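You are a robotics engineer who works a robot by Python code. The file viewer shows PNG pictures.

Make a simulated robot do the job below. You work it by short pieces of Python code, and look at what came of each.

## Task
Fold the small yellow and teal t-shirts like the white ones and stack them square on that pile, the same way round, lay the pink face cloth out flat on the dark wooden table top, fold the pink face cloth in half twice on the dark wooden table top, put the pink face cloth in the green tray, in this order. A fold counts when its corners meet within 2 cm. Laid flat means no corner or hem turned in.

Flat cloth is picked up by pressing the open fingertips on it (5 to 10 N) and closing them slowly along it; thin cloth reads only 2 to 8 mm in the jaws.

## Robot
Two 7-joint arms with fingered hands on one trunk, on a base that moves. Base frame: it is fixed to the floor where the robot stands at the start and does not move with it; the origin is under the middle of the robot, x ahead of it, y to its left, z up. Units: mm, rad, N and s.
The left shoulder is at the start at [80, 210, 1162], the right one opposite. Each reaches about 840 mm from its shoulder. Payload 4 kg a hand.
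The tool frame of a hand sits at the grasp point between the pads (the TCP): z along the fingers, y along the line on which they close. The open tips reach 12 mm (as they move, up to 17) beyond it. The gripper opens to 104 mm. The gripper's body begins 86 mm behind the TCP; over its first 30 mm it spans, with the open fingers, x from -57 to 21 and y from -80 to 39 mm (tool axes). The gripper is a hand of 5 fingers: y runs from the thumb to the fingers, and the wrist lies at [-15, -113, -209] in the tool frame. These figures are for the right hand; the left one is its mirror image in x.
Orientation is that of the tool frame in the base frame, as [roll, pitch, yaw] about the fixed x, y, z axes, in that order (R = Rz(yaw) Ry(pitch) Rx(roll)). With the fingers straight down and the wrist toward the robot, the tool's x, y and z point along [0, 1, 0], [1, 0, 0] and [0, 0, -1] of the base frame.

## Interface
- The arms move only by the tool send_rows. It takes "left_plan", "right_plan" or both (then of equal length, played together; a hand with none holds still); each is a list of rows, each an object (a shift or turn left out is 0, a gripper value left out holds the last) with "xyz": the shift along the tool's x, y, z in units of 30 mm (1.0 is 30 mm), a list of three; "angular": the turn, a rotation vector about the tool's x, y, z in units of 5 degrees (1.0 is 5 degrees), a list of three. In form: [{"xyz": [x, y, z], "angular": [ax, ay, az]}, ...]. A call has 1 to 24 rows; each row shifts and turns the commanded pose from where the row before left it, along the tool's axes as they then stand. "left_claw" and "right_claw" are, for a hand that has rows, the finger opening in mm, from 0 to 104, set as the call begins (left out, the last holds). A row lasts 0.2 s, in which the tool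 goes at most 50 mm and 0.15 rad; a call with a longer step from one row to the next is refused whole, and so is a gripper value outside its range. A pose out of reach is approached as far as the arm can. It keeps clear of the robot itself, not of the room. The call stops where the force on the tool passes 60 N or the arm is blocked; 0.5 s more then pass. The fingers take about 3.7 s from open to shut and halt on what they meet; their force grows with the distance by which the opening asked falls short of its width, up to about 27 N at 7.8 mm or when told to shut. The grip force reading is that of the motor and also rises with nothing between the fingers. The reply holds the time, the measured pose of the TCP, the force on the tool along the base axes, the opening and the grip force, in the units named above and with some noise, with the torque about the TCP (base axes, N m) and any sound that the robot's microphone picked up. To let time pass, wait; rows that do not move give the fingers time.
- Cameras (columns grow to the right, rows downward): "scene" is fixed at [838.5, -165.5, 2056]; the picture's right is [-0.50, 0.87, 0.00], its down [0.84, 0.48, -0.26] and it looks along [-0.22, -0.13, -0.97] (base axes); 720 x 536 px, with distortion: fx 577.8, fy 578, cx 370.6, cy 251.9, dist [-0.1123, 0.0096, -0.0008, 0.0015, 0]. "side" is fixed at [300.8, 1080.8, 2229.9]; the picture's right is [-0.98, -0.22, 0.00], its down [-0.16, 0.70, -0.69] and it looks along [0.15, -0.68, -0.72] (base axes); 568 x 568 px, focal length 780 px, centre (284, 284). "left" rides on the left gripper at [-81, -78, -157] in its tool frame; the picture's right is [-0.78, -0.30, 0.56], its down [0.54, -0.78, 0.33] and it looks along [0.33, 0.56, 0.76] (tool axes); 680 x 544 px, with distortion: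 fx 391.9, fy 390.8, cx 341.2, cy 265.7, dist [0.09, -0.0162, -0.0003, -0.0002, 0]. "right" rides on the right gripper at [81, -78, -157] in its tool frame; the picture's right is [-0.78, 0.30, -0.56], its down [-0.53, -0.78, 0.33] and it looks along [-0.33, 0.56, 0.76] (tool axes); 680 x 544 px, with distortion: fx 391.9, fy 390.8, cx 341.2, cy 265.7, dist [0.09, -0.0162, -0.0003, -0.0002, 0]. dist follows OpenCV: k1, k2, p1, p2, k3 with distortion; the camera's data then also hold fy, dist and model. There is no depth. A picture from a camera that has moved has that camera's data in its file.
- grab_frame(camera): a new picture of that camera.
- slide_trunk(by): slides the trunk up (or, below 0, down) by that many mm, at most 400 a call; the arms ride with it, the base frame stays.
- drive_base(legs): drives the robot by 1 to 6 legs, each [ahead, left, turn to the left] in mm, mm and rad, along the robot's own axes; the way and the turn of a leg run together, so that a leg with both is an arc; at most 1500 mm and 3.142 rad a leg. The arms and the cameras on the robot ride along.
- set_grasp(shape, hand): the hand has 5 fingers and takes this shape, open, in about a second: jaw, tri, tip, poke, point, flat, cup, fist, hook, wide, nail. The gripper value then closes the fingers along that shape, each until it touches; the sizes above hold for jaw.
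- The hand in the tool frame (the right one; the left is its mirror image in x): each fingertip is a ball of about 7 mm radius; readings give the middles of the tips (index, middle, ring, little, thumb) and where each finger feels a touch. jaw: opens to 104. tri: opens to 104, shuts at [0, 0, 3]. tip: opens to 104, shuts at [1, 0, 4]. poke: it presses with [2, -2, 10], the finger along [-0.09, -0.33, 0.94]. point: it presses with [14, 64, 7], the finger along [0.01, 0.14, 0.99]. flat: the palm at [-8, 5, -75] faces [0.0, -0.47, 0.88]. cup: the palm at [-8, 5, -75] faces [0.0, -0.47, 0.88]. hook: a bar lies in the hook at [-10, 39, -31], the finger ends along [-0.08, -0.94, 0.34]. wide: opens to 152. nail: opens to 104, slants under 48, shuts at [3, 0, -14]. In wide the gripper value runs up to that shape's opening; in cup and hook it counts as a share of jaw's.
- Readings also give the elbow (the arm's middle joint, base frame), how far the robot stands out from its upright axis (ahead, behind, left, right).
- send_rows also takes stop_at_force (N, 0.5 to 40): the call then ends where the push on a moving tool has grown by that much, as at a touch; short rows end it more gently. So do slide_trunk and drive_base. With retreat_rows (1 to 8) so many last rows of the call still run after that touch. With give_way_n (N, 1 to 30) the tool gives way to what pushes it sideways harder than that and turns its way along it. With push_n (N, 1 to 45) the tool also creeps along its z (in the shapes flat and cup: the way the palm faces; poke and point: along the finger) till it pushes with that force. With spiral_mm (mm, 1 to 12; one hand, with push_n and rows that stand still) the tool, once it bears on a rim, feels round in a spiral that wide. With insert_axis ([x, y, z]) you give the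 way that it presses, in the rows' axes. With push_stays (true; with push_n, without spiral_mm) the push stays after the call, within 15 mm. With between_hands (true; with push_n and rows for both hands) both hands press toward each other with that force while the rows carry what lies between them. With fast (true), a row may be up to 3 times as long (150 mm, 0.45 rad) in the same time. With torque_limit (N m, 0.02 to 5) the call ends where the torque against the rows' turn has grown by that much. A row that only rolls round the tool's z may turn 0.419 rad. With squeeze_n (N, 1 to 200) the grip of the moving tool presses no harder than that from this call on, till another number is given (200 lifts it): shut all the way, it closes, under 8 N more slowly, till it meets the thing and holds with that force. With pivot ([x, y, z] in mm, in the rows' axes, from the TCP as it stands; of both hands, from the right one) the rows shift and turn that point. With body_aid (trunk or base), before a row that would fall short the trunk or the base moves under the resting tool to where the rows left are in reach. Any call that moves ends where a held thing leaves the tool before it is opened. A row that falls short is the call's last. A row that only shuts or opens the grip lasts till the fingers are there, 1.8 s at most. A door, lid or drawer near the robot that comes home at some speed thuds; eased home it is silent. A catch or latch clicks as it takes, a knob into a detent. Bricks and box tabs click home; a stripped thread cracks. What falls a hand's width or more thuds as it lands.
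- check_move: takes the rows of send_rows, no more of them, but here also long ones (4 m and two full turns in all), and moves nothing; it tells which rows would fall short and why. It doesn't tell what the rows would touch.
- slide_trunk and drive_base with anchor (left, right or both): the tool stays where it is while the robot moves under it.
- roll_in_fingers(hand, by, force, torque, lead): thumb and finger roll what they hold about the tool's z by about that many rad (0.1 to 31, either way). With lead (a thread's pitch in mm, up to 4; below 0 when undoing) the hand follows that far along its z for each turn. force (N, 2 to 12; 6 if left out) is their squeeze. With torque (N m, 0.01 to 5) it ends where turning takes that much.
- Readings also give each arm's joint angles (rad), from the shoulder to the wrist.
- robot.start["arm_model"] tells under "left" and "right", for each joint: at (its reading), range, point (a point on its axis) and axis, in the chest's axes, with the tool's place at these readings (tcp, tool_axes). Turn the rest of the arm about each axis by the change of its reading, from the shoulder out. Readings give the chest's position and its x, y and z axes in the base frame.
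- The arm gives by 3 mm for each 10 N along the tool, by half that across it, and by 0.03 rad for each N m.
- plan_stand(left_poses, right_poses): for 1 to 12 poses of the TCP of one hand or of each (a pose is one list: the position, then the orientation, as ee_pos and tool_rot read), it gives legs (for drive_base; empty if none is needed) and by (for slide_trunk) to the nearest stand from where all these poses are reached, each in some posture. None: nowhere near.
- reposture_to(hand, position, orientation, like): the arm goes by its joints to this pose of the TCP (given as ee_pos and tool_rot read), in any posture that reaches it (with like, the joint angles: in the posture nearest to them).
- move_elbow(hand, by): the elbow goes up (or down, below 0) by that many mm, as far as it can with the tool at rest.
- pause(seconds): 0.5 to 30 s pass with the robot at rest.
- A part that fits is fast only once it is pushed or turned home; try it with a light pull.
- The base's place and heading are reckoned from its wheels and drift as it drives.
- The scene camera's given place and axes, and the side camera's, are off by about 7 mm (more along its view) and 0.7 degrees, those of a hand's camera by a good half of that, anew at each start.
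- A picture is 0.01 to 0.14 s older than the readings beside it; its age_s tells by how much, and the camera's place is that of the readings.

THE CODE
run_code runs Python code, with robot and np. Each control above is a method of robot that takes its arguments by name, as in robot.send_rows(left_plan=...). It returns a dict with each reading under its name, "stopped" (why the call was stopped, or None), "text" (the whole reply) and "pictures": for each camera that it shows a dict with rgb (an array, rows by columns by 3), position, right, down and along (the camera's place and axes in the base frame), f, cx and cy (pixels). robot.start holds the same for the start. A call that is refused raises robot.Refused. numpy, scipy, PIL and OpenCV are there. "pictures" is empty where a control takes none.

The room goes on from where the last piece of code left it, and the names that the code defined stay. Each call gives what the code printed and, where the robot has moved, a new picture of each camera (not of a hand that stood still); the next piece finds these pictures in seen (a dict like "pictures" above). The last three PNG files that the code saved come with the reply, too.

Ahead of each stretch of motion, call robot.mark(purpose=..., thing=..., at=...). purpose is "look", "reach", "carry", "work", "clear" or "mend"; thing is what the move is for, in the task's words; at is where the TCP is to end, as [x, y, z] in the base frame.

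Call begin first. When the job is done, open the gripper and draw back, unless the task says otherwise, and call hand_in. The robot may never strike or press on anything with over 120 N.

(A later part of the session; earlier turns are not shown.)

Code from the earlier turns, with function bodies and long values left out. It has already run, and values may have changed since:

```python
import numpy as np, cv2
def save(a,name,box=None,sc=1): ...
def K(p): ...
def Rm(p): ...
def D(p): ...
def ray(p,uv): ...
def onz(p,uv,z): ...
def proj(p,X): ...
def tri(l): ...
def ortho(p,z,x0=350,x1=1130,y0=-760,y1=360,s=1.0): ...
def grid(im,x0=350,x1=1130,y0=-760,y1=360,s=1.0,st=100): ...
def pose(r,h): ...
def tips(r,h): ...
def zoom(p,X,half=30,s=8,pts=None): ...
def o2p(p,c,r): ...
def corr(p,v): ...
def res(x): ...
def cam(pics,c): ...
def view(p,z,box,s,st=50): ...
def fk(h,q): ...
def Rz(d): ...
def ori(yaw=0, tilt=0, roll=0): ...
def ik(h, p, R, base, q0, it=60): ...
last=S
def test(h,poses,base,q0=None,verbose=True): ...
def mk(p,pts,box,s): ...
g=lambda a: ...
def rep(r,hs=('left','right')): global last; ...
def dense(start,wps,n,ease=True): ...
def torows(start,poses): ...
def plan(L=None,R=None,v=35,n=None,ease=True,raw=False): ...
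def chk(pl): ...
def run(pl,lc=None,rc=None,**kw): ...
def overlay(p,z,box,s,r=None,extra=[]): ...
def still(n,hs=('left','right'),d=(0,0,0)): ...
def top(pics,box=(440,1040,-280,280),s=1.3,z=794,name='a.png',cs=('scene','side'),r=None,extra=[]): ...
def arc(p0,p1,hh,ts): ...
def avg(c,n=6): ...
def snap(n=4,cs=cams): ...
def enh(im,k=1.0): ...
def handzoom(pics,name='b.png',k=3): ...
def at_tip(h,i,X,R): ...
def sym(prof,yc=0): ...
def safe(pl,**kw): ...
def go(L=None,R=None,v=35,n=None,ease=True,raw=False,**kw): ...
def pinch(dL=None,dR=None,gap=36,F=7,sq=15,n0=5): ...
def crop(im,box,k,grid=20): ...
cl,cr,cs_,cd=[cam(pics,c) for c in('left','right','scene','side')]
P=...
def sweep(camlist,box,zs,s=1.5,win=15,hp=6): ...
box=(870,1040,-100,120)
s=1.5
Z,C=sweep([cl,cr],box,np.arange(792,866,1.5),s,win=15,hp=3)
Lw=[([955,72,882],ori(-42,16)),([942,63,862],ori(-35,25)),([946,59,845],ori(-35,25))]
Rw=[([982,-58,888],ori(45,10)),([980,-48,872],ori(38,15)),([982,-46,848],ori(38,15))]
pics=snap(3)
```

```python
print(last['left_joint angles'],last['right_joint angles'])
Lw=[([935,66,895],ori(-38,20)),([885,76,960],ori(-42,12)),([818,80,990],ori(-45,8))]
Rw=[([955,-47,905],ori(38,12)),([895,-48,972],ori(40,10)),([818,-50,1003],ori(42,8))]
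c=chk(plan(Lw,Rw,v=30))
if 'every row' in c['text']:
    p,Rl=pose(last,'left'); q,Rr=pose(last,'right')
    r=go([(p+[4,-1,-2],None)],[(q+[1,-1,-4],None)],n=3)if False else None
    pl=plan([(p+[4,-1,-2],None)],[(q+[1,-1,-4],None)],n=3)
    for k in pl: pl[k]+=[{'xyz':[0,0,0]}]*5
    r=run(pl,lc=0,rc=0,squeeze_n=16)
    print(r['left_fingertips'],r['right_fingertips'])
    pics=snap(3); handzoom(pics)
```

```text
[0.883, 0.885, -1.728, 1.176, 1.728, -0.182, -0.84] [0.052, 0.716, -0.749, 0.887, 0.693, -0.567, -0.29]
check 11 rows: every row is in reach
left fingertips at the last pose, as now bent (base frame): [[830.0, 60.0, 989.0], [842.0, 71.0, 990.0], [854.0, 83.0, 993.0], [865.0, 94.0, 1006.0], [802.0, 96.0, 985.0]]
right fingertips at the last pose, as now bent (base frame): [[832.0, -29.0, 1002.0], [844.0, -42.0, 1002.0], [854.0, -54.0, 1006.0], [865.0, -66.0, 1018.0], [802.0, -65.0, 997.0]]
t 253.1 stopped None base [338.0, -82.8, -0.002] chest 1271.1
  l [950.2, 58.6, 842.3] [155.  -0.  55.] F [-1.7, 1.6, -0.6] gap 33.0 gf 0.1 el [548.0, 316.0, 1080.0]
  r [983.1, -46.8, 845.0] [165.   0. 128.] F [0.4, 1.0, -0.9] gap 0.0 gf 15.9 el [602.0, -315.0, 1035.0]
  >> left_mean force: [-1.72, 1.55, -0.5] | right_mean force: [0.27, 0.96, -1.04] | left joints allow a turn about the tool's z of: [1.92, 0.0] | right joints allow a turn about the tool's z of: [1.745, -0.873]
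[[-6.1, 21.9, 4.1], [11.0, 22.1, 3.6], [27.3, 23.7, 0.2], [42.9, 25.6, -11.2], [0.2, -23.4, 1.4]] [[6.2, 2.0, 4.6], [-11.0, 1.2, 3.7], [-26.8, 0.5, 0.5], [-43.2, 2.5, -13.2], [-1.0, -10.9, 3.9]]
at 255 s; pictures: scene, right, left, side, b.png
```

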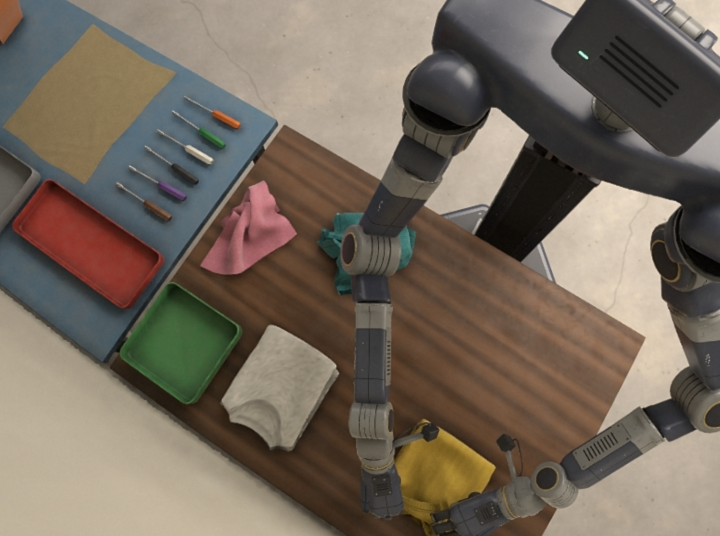

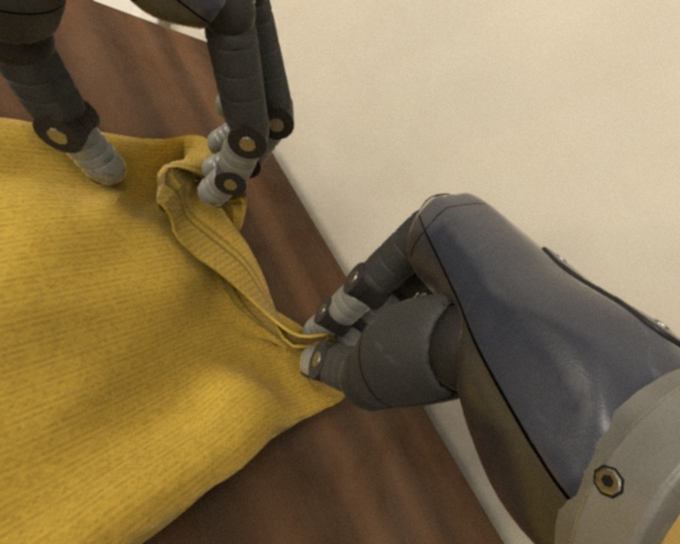

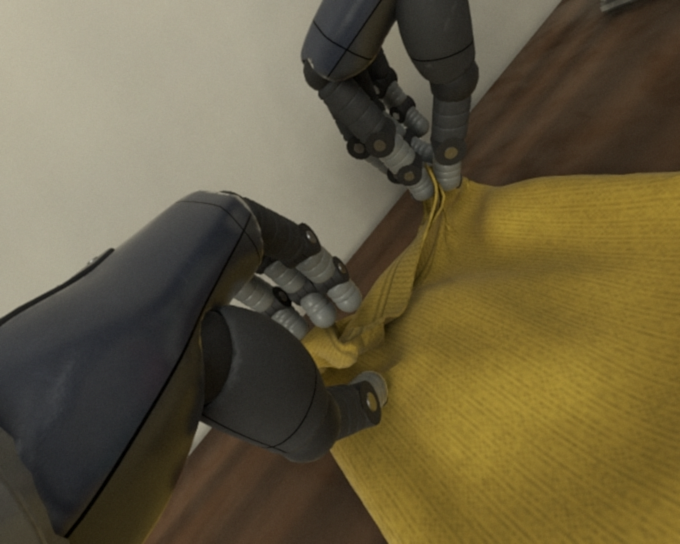

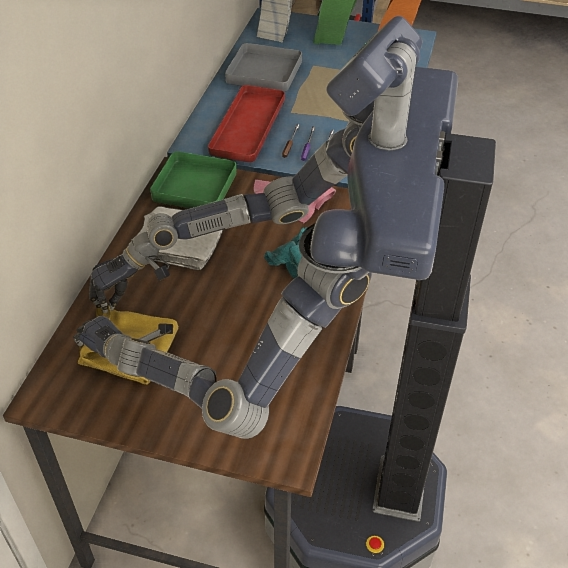

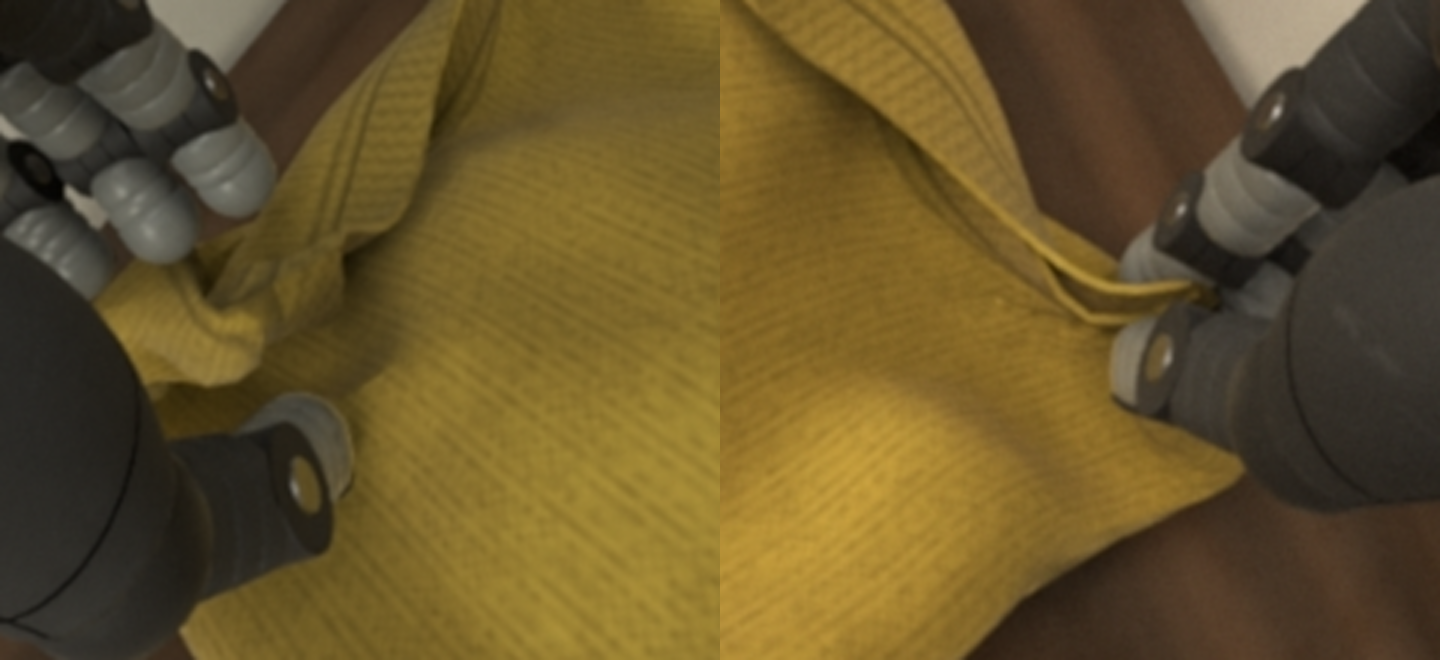

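```python
print(last['text'])
r=run(still(2,('left',)),lc=0,squeeze_n=16)
print(r['text'])
pics=snap(3); handzoom(pics)
```

```text
time_s: 253.1
left_ee_pos: [950.2, 58.6, 842.3]
left_tool_rot: [2.707, -0.006, 0.963]
left_contact_force: [-1.7, 1.6, -0.6]
left_mean force: [-1.72, 1.55, -0.5]
left_ft_torque: [0.16, -0.26, -0.22]
left_finger_gap: 33.0
left_finger_force: 0.1
left_shape: jaw
left_fingertips: [[-6.1, 21.9, 4.1], [11.0, 22.1, 3.6], [27.3, 23.7, 0.2], [42.9, 25.6, -11.2], [0.2, -23.4, 1.4]]
left_joint angles: [0.866, 0.871, -1.698, 1.154, 1.74, -0.195, -0.871]
left_elbow: [548.0, 316.0, 1080.0]
right_ee_pos: [983.1, -46.8, 845.0]
right_tool_rot: [2.873, 0.0, 2.238]
right_contact_force: [0.4, 1.0, -0.9]
right_mean force: [0.27, 0.96, -1.04]
right_ft_torque: [0.03, 0.2, 0.17]
right_finger_gap: 0.0
right_finger_force: 15.9
right_shape: jaw
right_fingertips: [[6.2, 2.0, 4.6], [-11.0, 1.2, 3.7], [-26.8, 0.5, 0.5], [-43.2, 2.5, -13.2], [-1.0, -10.9, 3.9]]
right_joint angles: [0.051, 0.716, -0.749, 0.873, 0.707, -0.557, -0.304]
right_elbow: [602.0, -315.0, 1035.0]
left joints allow a turn about the tool's z of: [1.92, 0.0]
right joints allow a turn about the tool's z of: [1.745, -0.873]
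trunk travel left (down, up): [-646.0, 194.0]
robot x, y, heading: [338.0, -82.8, -0.002]
stands out: [690.0, 270.0, 470.0, 310.0]
chest position: [339.6, -82.9, 1271.1]
chest axes: [[1.0, 0.0057, -0.003], [-0.0057, 1.0, -0.0007], [0.003, 0.0007, 1.0]]
t 257.8 stopped None base [338.0, -82.8, -0.002] chest 1271.1
  l [950.2, 58.6, 842.3] [155.  -0.  55.] F [-1.9, 1.3, -0.8] gap 33.0 gf 0.1 el [548.0, 316.0, 1080.0]
  >> left_mean force: [-1.84, 1.33, -0.87] | right_mean force: [0.03, 1.29, -0.84] | left joints allow a turn about the tool's z of: [1.92, 0.0]
time_s: 257.8
left_ee_pos: [950.2, 58.6, 842.3]
left_tool_rot: [2.707, -0.006, 0.963]
left_contact_force: [-1.9, 1.3, -0.8]
left_mean force: [-1.84, 1.33, -0.87]
left_ft_torque: [0.11, -0.29, -0.17]
left_finger_gap: 33.0
left_finger_force: 0.1
left_shape: jaw
left_fingertips: [[-6.1, 21.9, 4.1], [11.0, 22.1, 3.6], [27.3, 23.7, 0.2], [42.9, 25.6, -11.2], [0.2, -23.4, 1.4]]
left_joint angles: [0.866, 0.871, -1.698, 1.154, 1.74, -0.195, -0.871]
left_elbow: [548.0, 316.0, 1080.0]
right_ee_pos: [983.1, -46.8, 845.0]
right_tool_rot: [2.873, 0.0, 2.238]
right_contact_force: [-0.1, 1.4, -0.7]
right_mean force: [0.03, 1.29, -0.84]
right_ft_torque: [-0.05, 0.12, 0.11]
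right_finger_gap: 0.0
right_finger_force: 16.0
right_shape: jaw
right_fingertips: [[4.8, 2.5, 3.6], [-11.0, 1.2, 3.7], [-26.8, 0.5, 0.5], [-43.2, 2.5, -13.2], [-2.0, -10.8, 3.9]]
right_joint angles: [0.051, 0.716, -0.749, 0.873, 0.707, -0.557, -0.304]
right_elbow: [602.0, -315.0, 1035.0]
left joints allow a turn about the tool's z of: [1.92, 0.0]
trunk travel left (down, up): [-646.0, 194.0]
robot x, y, heading: [338.0, -82.8, -0.002]
stands out: [690.0, 270.0, 470.0, 310.0]
chest position: [339.6, -82.9, 1271.1]
chest axes: [[1.0, 0.0057, -0.003], [-0.0057, 1.0, -0.0007], [0.003, 0.0007, 1.0]]
at 259 s; pictures: scene, side, b.png
```

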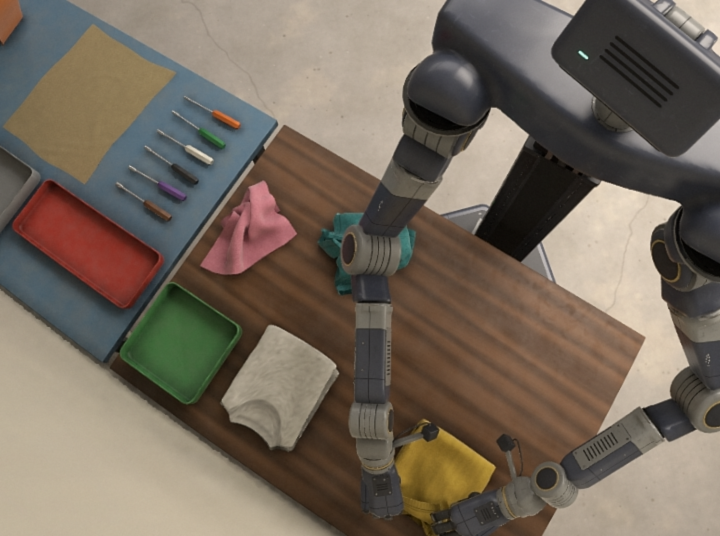

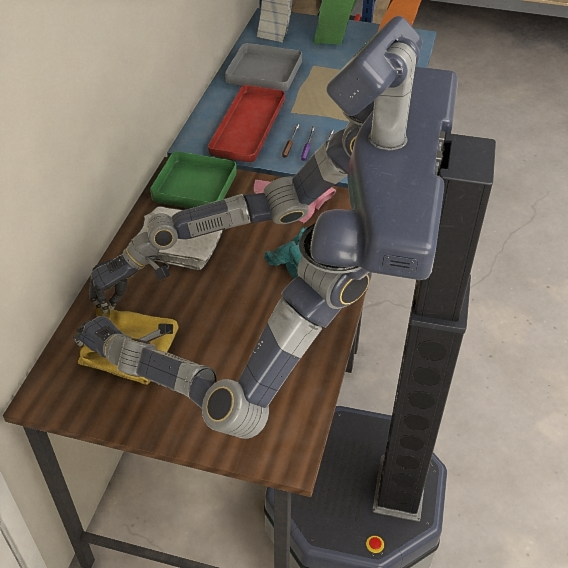

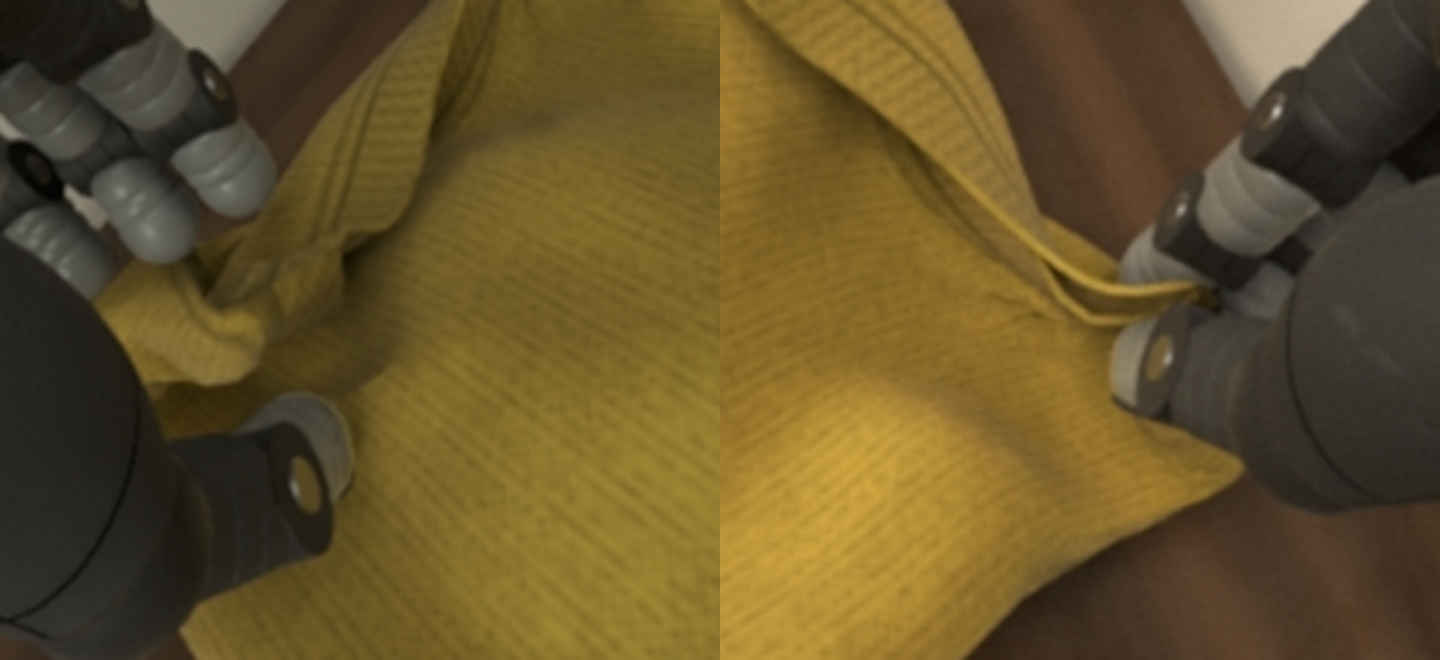

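```python
r=robot.send_rows(left_plan=[{'xyz':[0,0,0]}],left_claw=15); rep(r,('left',)); print(r['left_fingertips'])
```

```text
t 267.1 stopped None base [338.0, -82.8, -0.002] chest 1271.1
  l [950.2, 58.6, 842.3] [155.  -0.  55.] F [-1.1, 1.0, -0.9] gap 33.0 gf 0.1 el [548.0, 316.0, 1080.0]
  >> left_mean force: [-1.22, 0.9, -1.17] | right_mean force: [-0.47, 1.07, -0.34] | left joints allow a turn about the tool's z of: [1.92, 0.0]
[[-6.1, 21.9, 4.1], [11.0, 22.1, 3.6], [27.3, 23.7, 0.2], [42.9, 25.6, -11.2], [0.2, -23.4, 1.4]]
at 267 s; pictures: scene, side
```

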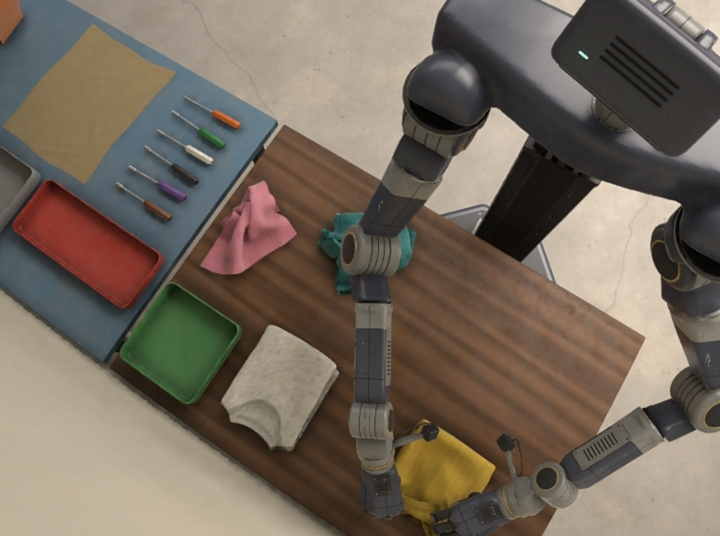

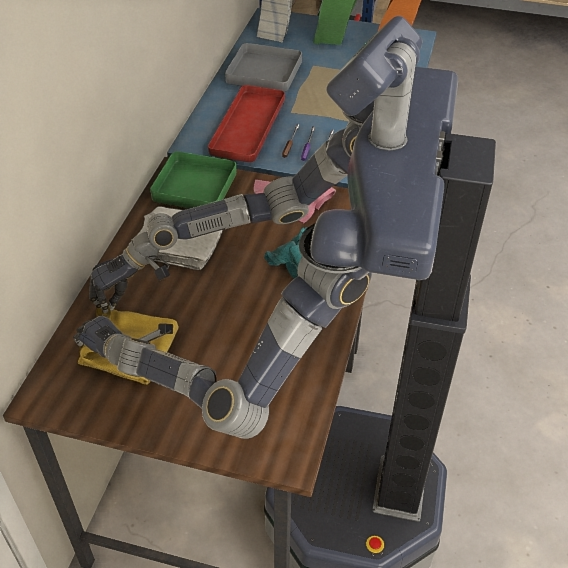

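```python
r=robot.send_rows(left_plan=[{'xyz':[0,0,0]}],left_claw=40); rep(r,('left',)); print(r['left_fingertips'])
```

```text
t 267.7 stopped None base [338.0, -82.8, -0.002] chest 1271.1
  l [950.2, 58.6, 842.3] [155.  -0.  55.] F [-1.0, 1.1, -0.8] gap 40.8 gf 0.0 el [548.0, 316.0, 1080.0]
  >> left_mean force: [-0.97, 1.04, -0.82] | right_mean force: [-0.67, 0.57, -0.32] | left joints allow a turn about the tool's z of: [1.92, 0.0]
[[-5.4, 27.5, 3.9], [10.6, 27.6, 4.5], [28.0, 27.5, -0.4], [42.5, 30.2, -11.6], [-0.1, -28.1, 3.0]]
at 268 s; pictures: scene, left, side
```

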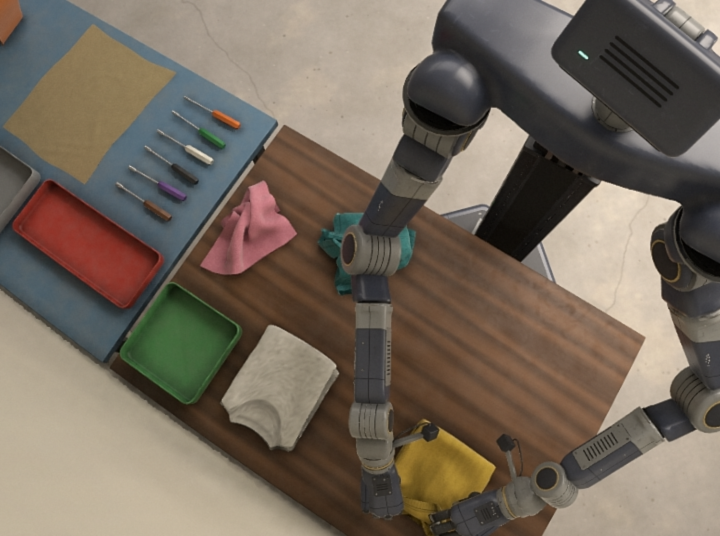

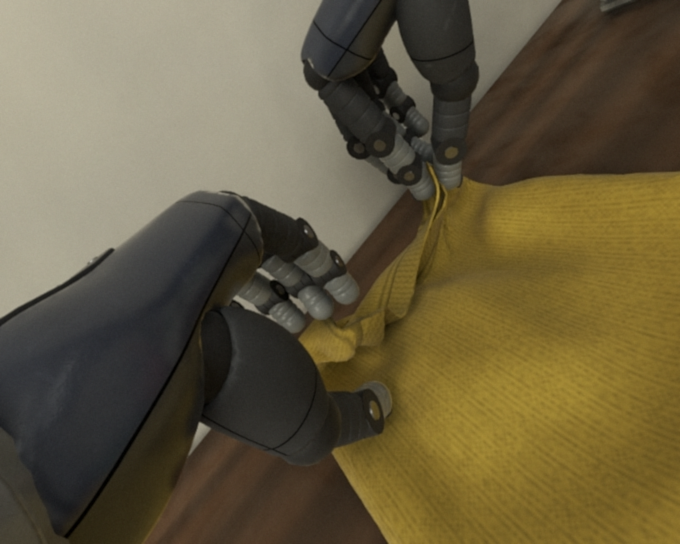

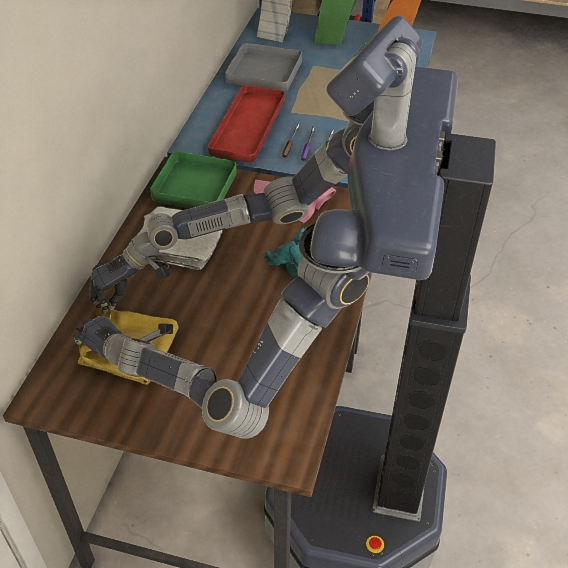

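```python
r=robot.send_rows(left_plan=[{'xyz':[0,0,0]}],left_claw=0,squeeze_n=16); rep(r,('left',)); print(r['left_fingertips'])
pics=snap(3); handzoom(pics)
```

```text
t 271.1 stopped None base [338.0, -82.8, -0.002] chest 1271.1
  l [950.2, 58.6, 842.3] [155.  -0.  55.] F [-0.8, 0.5, -0.4] gap 0.0 gf 15.9 el [548.0, 316.0, 1080.0]
  >> left_mean force: [-0.66, 0.87, -0.69] | right_mean force: [-0.58, 0.51, -0.39] | left joints allow a turn about the tool's z of: [1.92, 0.0]
[[-4.1, 0.7, 3.2], [10.7, 5.0, 4.6], [27.8, 0.0, 0.6], [43.1, 1.0, -11.8], [2.4, -4.9, 3.4]]
at 272 s; pictures: scene, left, side, b.png
```

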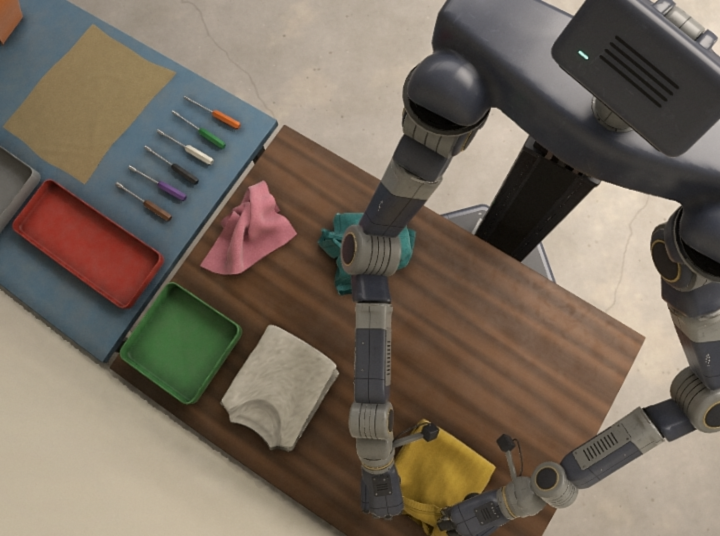

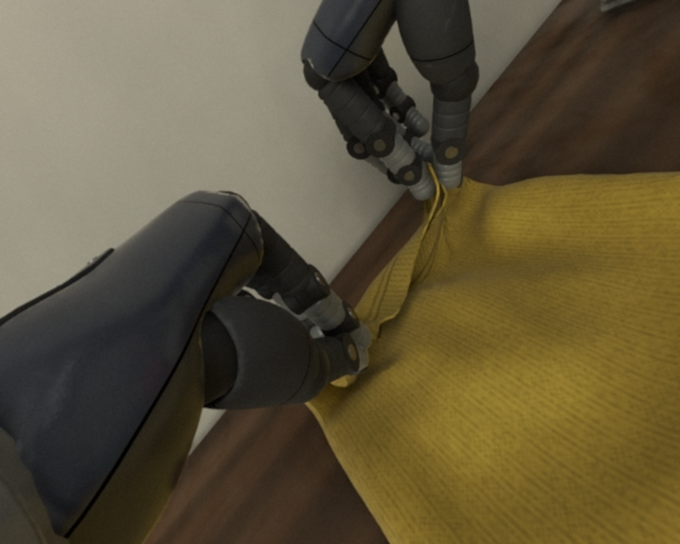

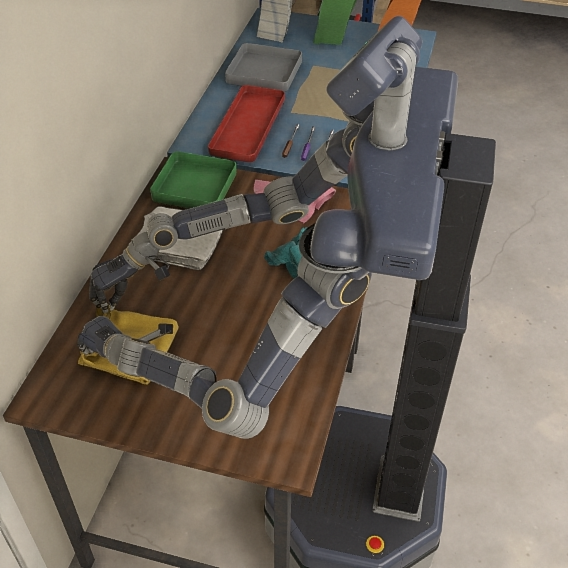

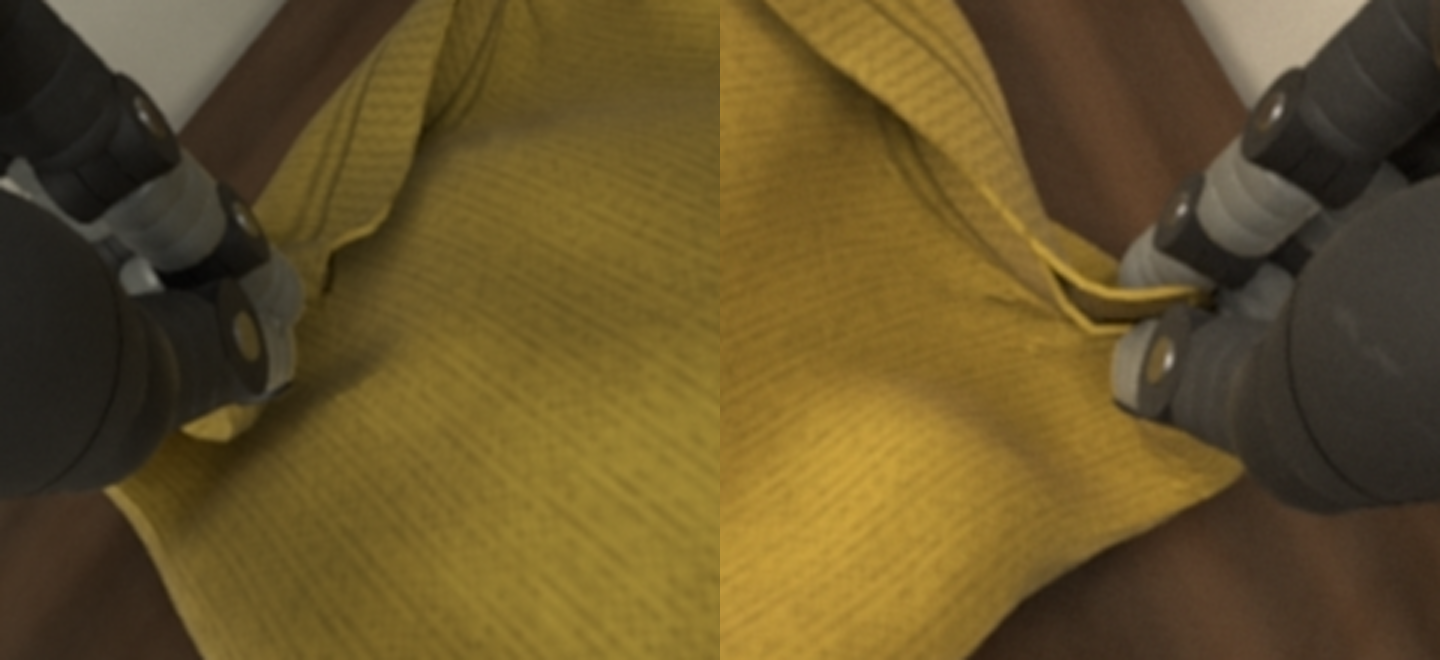

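```python
robot.mark(purpose='mend',thing='yellow t-shirt half fold',at=[818,80,990])
Lw=[([950,62,865],ori(-36,22)),([938,68,900],ori(-38,20))]
Rw=[([975,-46,870],ori(38,14)),([950,-46,908],ori(38,12))]
r=go(Lw,Rw,v=22)
print(r['left_fingertips'],r['right_fingertips'])
pics=snap(3); save(np.hstack([pics['left']['rgb'],pics['right']['rgb']]),'b.png')
```

```text
t 273.5 stopped None base [338.0, -82.8, -0.002] chest 1272.2
  l [938.3, 67.6, 900.0] [160.   0.  52.] F [-0.5, 1.2, -2.2] gap 0.0 gf 16.4 el [580.0, 356.0, 1170.0]
  r [950.4, -45.2, 907.8] [168.   0. 128.] F [0.8, 2.5, -1.3] gap 0.0 gf 16.0 el [594.0, -324.0, 1031.0]
  >> left joints allow a turn about the tool's z of: [0.0, 0.0] | right joints allow a turn about the tool's z of: [2.094, -1.396]
[[-2.9, 1.0, 3.7], [10.8, 5.4, 5.0], [27.8, 0.0, 0.6], [43.1, 1.0, -11.8], [3.7, -5.1, 3.5]] [[4.8, 2.5, 3.6], [-11.0, 1.2, 3.7], [-26.8, 0.5, 0.5], [-43.2, 2.5, -13.2], [-2.0, -10.8, 3.9]]
at 275 s; pictures: scene, right, left, side, b.png
```

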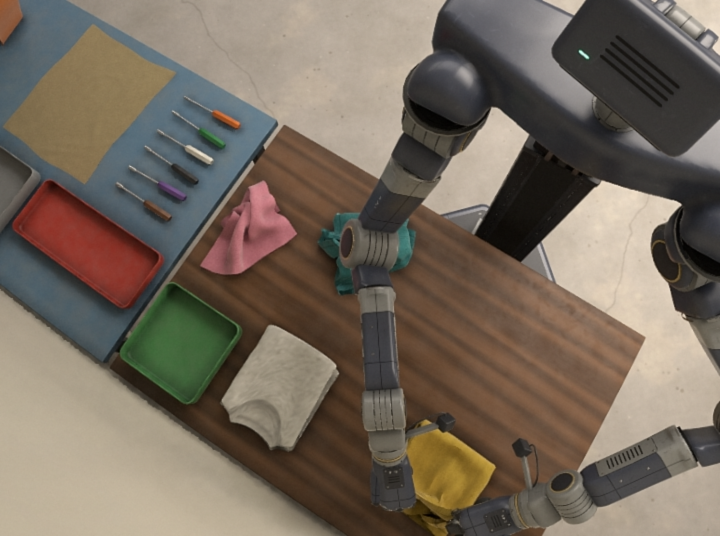

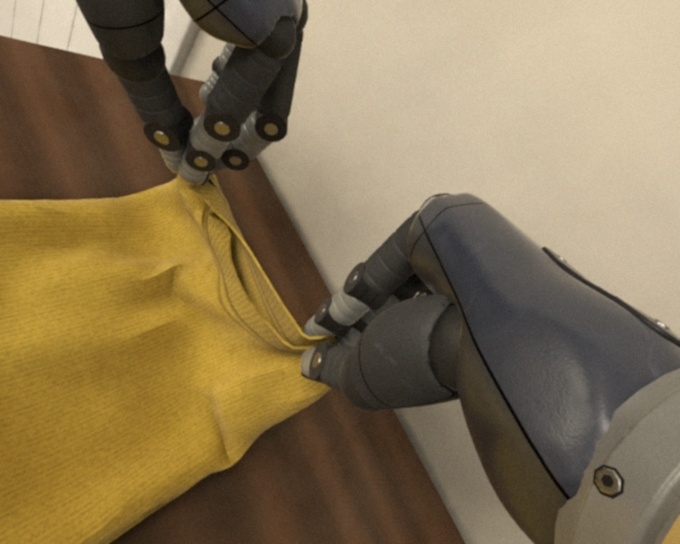

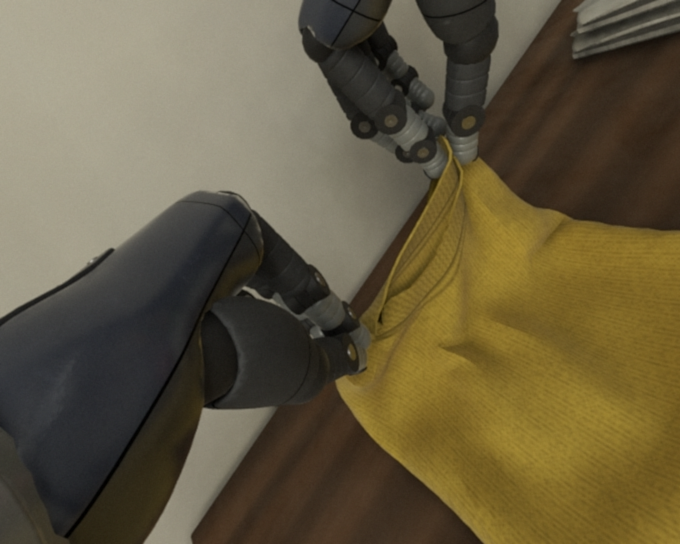

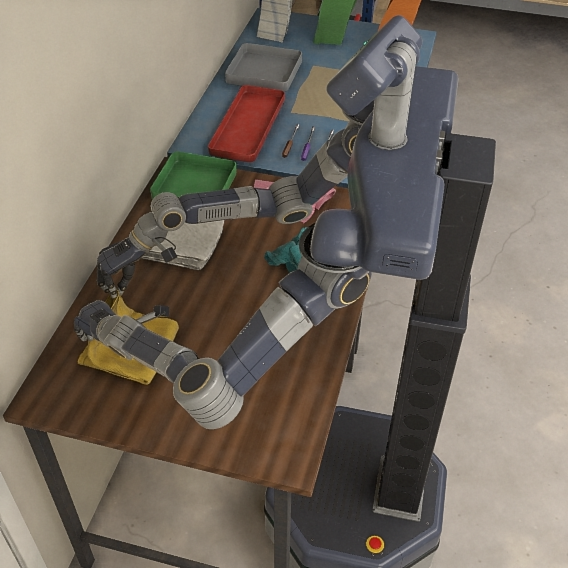

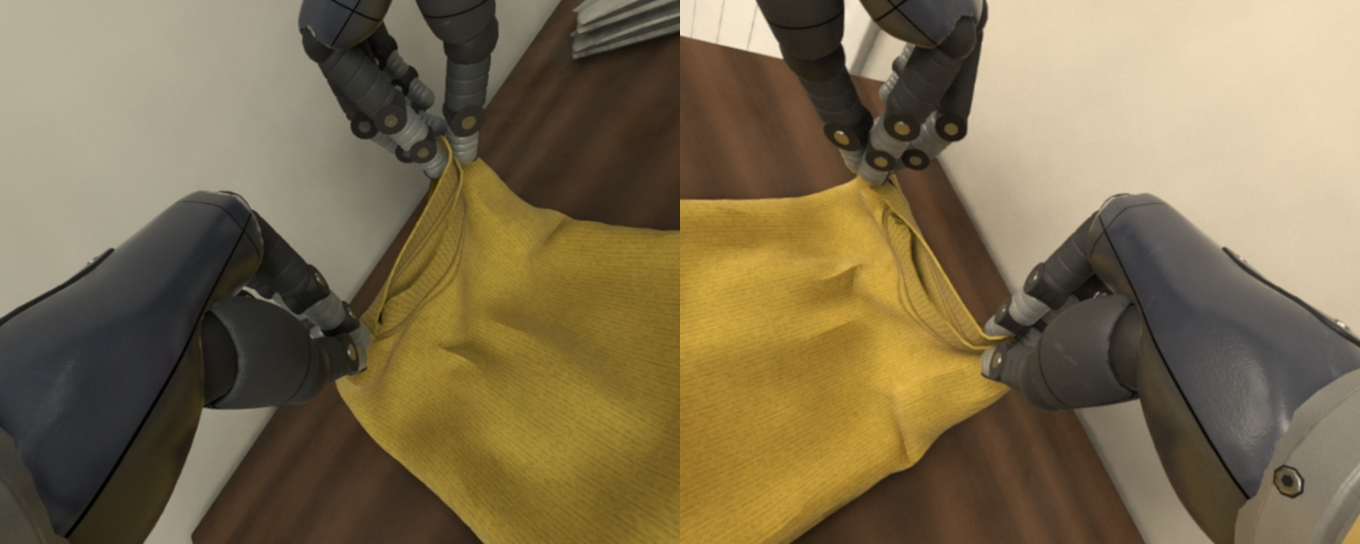

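```python
Lw=[([885,76,960],ori(-42,12)),([810,82,985],ori(-45,8))]
Rw=[([890,-43,972],ori(40,10)),([810,-40,1000],ori(42,8))]
r=go(Lw,Rw,v=30)
pics=snap(3); save(np.hstack([pics['left']['rgb'],pics['right']['rgb']]),'b.png')
top(pics,box=(700,1100,-200,200),s=2,z=800)
```

```text
t 279.7 stopped None base [338.0, -82.8, -0.002] chest 1272.0
  l [809.3, 81.4, 985.5] [172.   0.  45.] F [0.1, -0.3, -0.4] gap 0.0 gf 15.7 el [539.0, 399.0, 1303.0]
  r [810.2, -40.2, 1000.4] [172.  -0. 132.] F [-1.0, 1.5, -0.9] gap 0.0 gf 15.5 el [564.0, -334.0, 1013.0]
  >> left joints allow a turn about the tool's z of: [0.0, 0.0] | right joints allow a turn about the tool's z of: [1.396, -3.316]
at 281 s; pictures: scene, right, left, side, b.png, a.png
```

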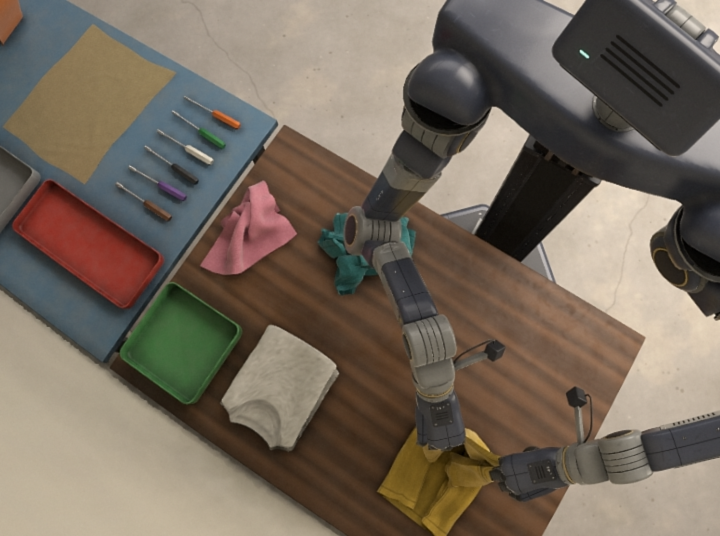

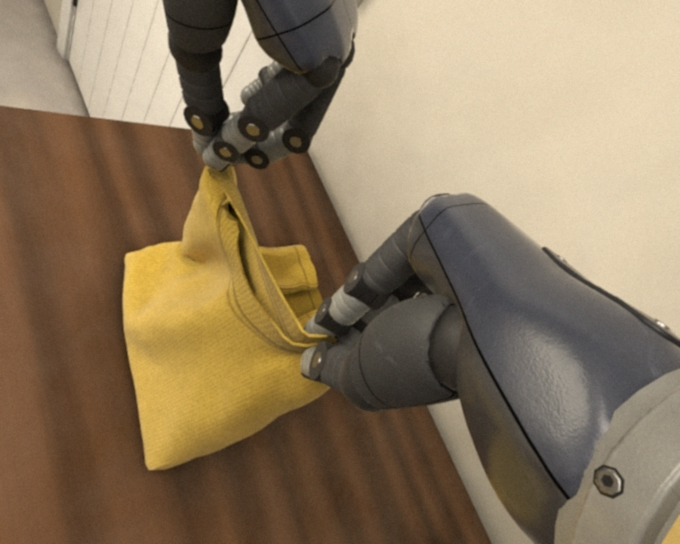

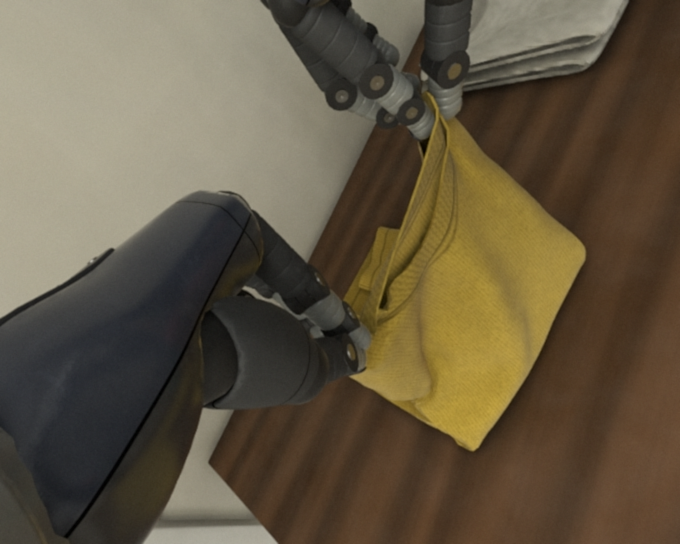

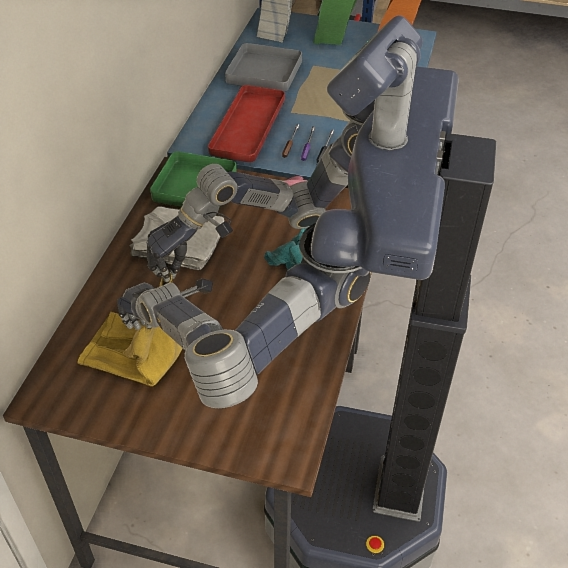

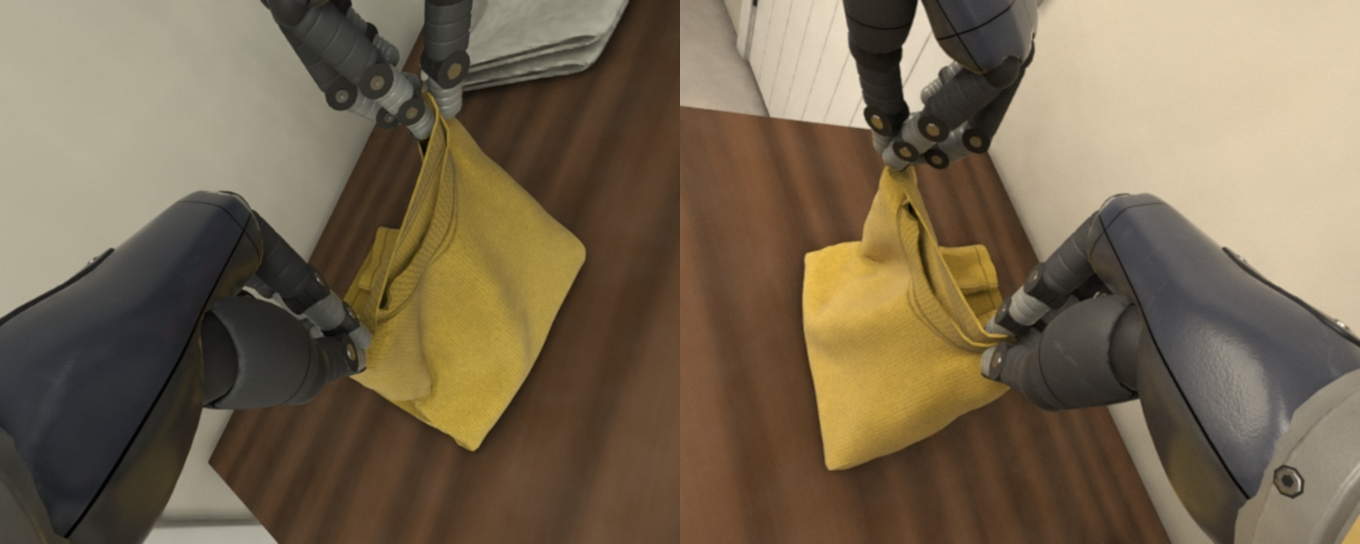

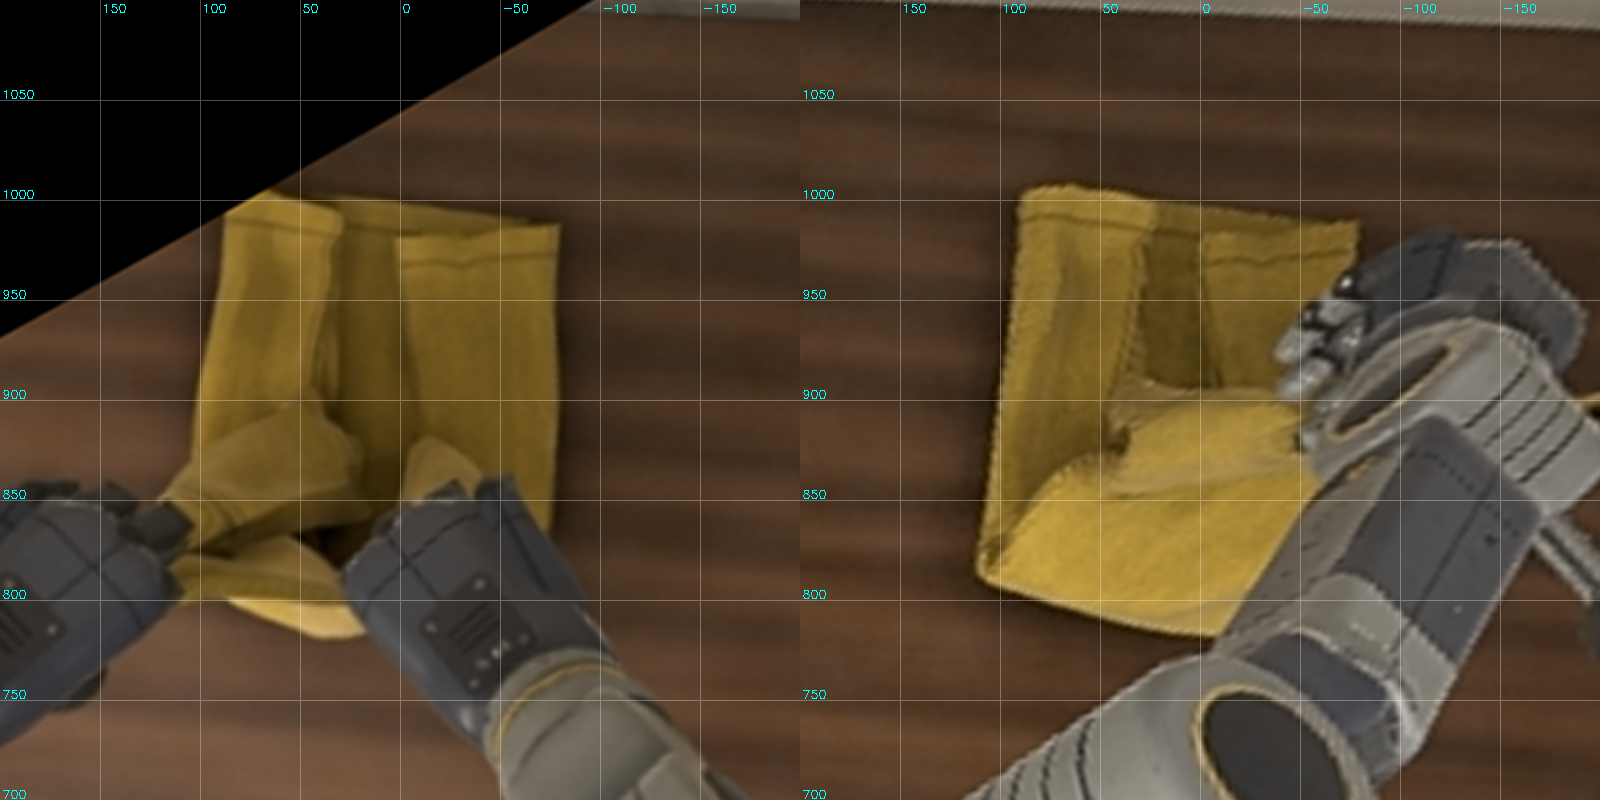

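```python
Lw=[([792,86,1006],ori(-45,8)),([762,90,996],ori(-47,8))]
Rw=[([795,-36,1012],ori(42,8)),([770,-33,1005],ori(44,8))]
r=go(Lw,Rw,v=16)
pics=snap(3); save(np.hstack([pics['left']['rgb'],pics['right']['rgb']]),'b.png')
top(pics,box=(700,1100,-200,200),s=2,z=800)
top(pics,box=(700,1050,-170,170),s=2,z=800,cs=('left','right'),name='c.png')
```

```text
t 282.9 stopped None base [338.0, -82.8, -0.002] chest 1271.3
  l [761.7, 90.9, 995.9] [172.  -0.  43.] F [0.4, -1.1, -0.2] gap 0.0 gf 15.6 el [499.0, 412.0, 1317.0]
  r [769.6, -33.3, 1005.6] [172.   0. 134.] F [0.7, 1.9, 0.1] gap 0.0 gf 16.4 el [546.0, -332.0, 1003.0]
  >> left joints allow a turn about the tool's z of: [0.0, 0.0] | right joints allow a turn about the tool's z of: [1.222, -3.491]
at 284 s; pictures: scene, right, left, side, b.png, a.png, c.png
```

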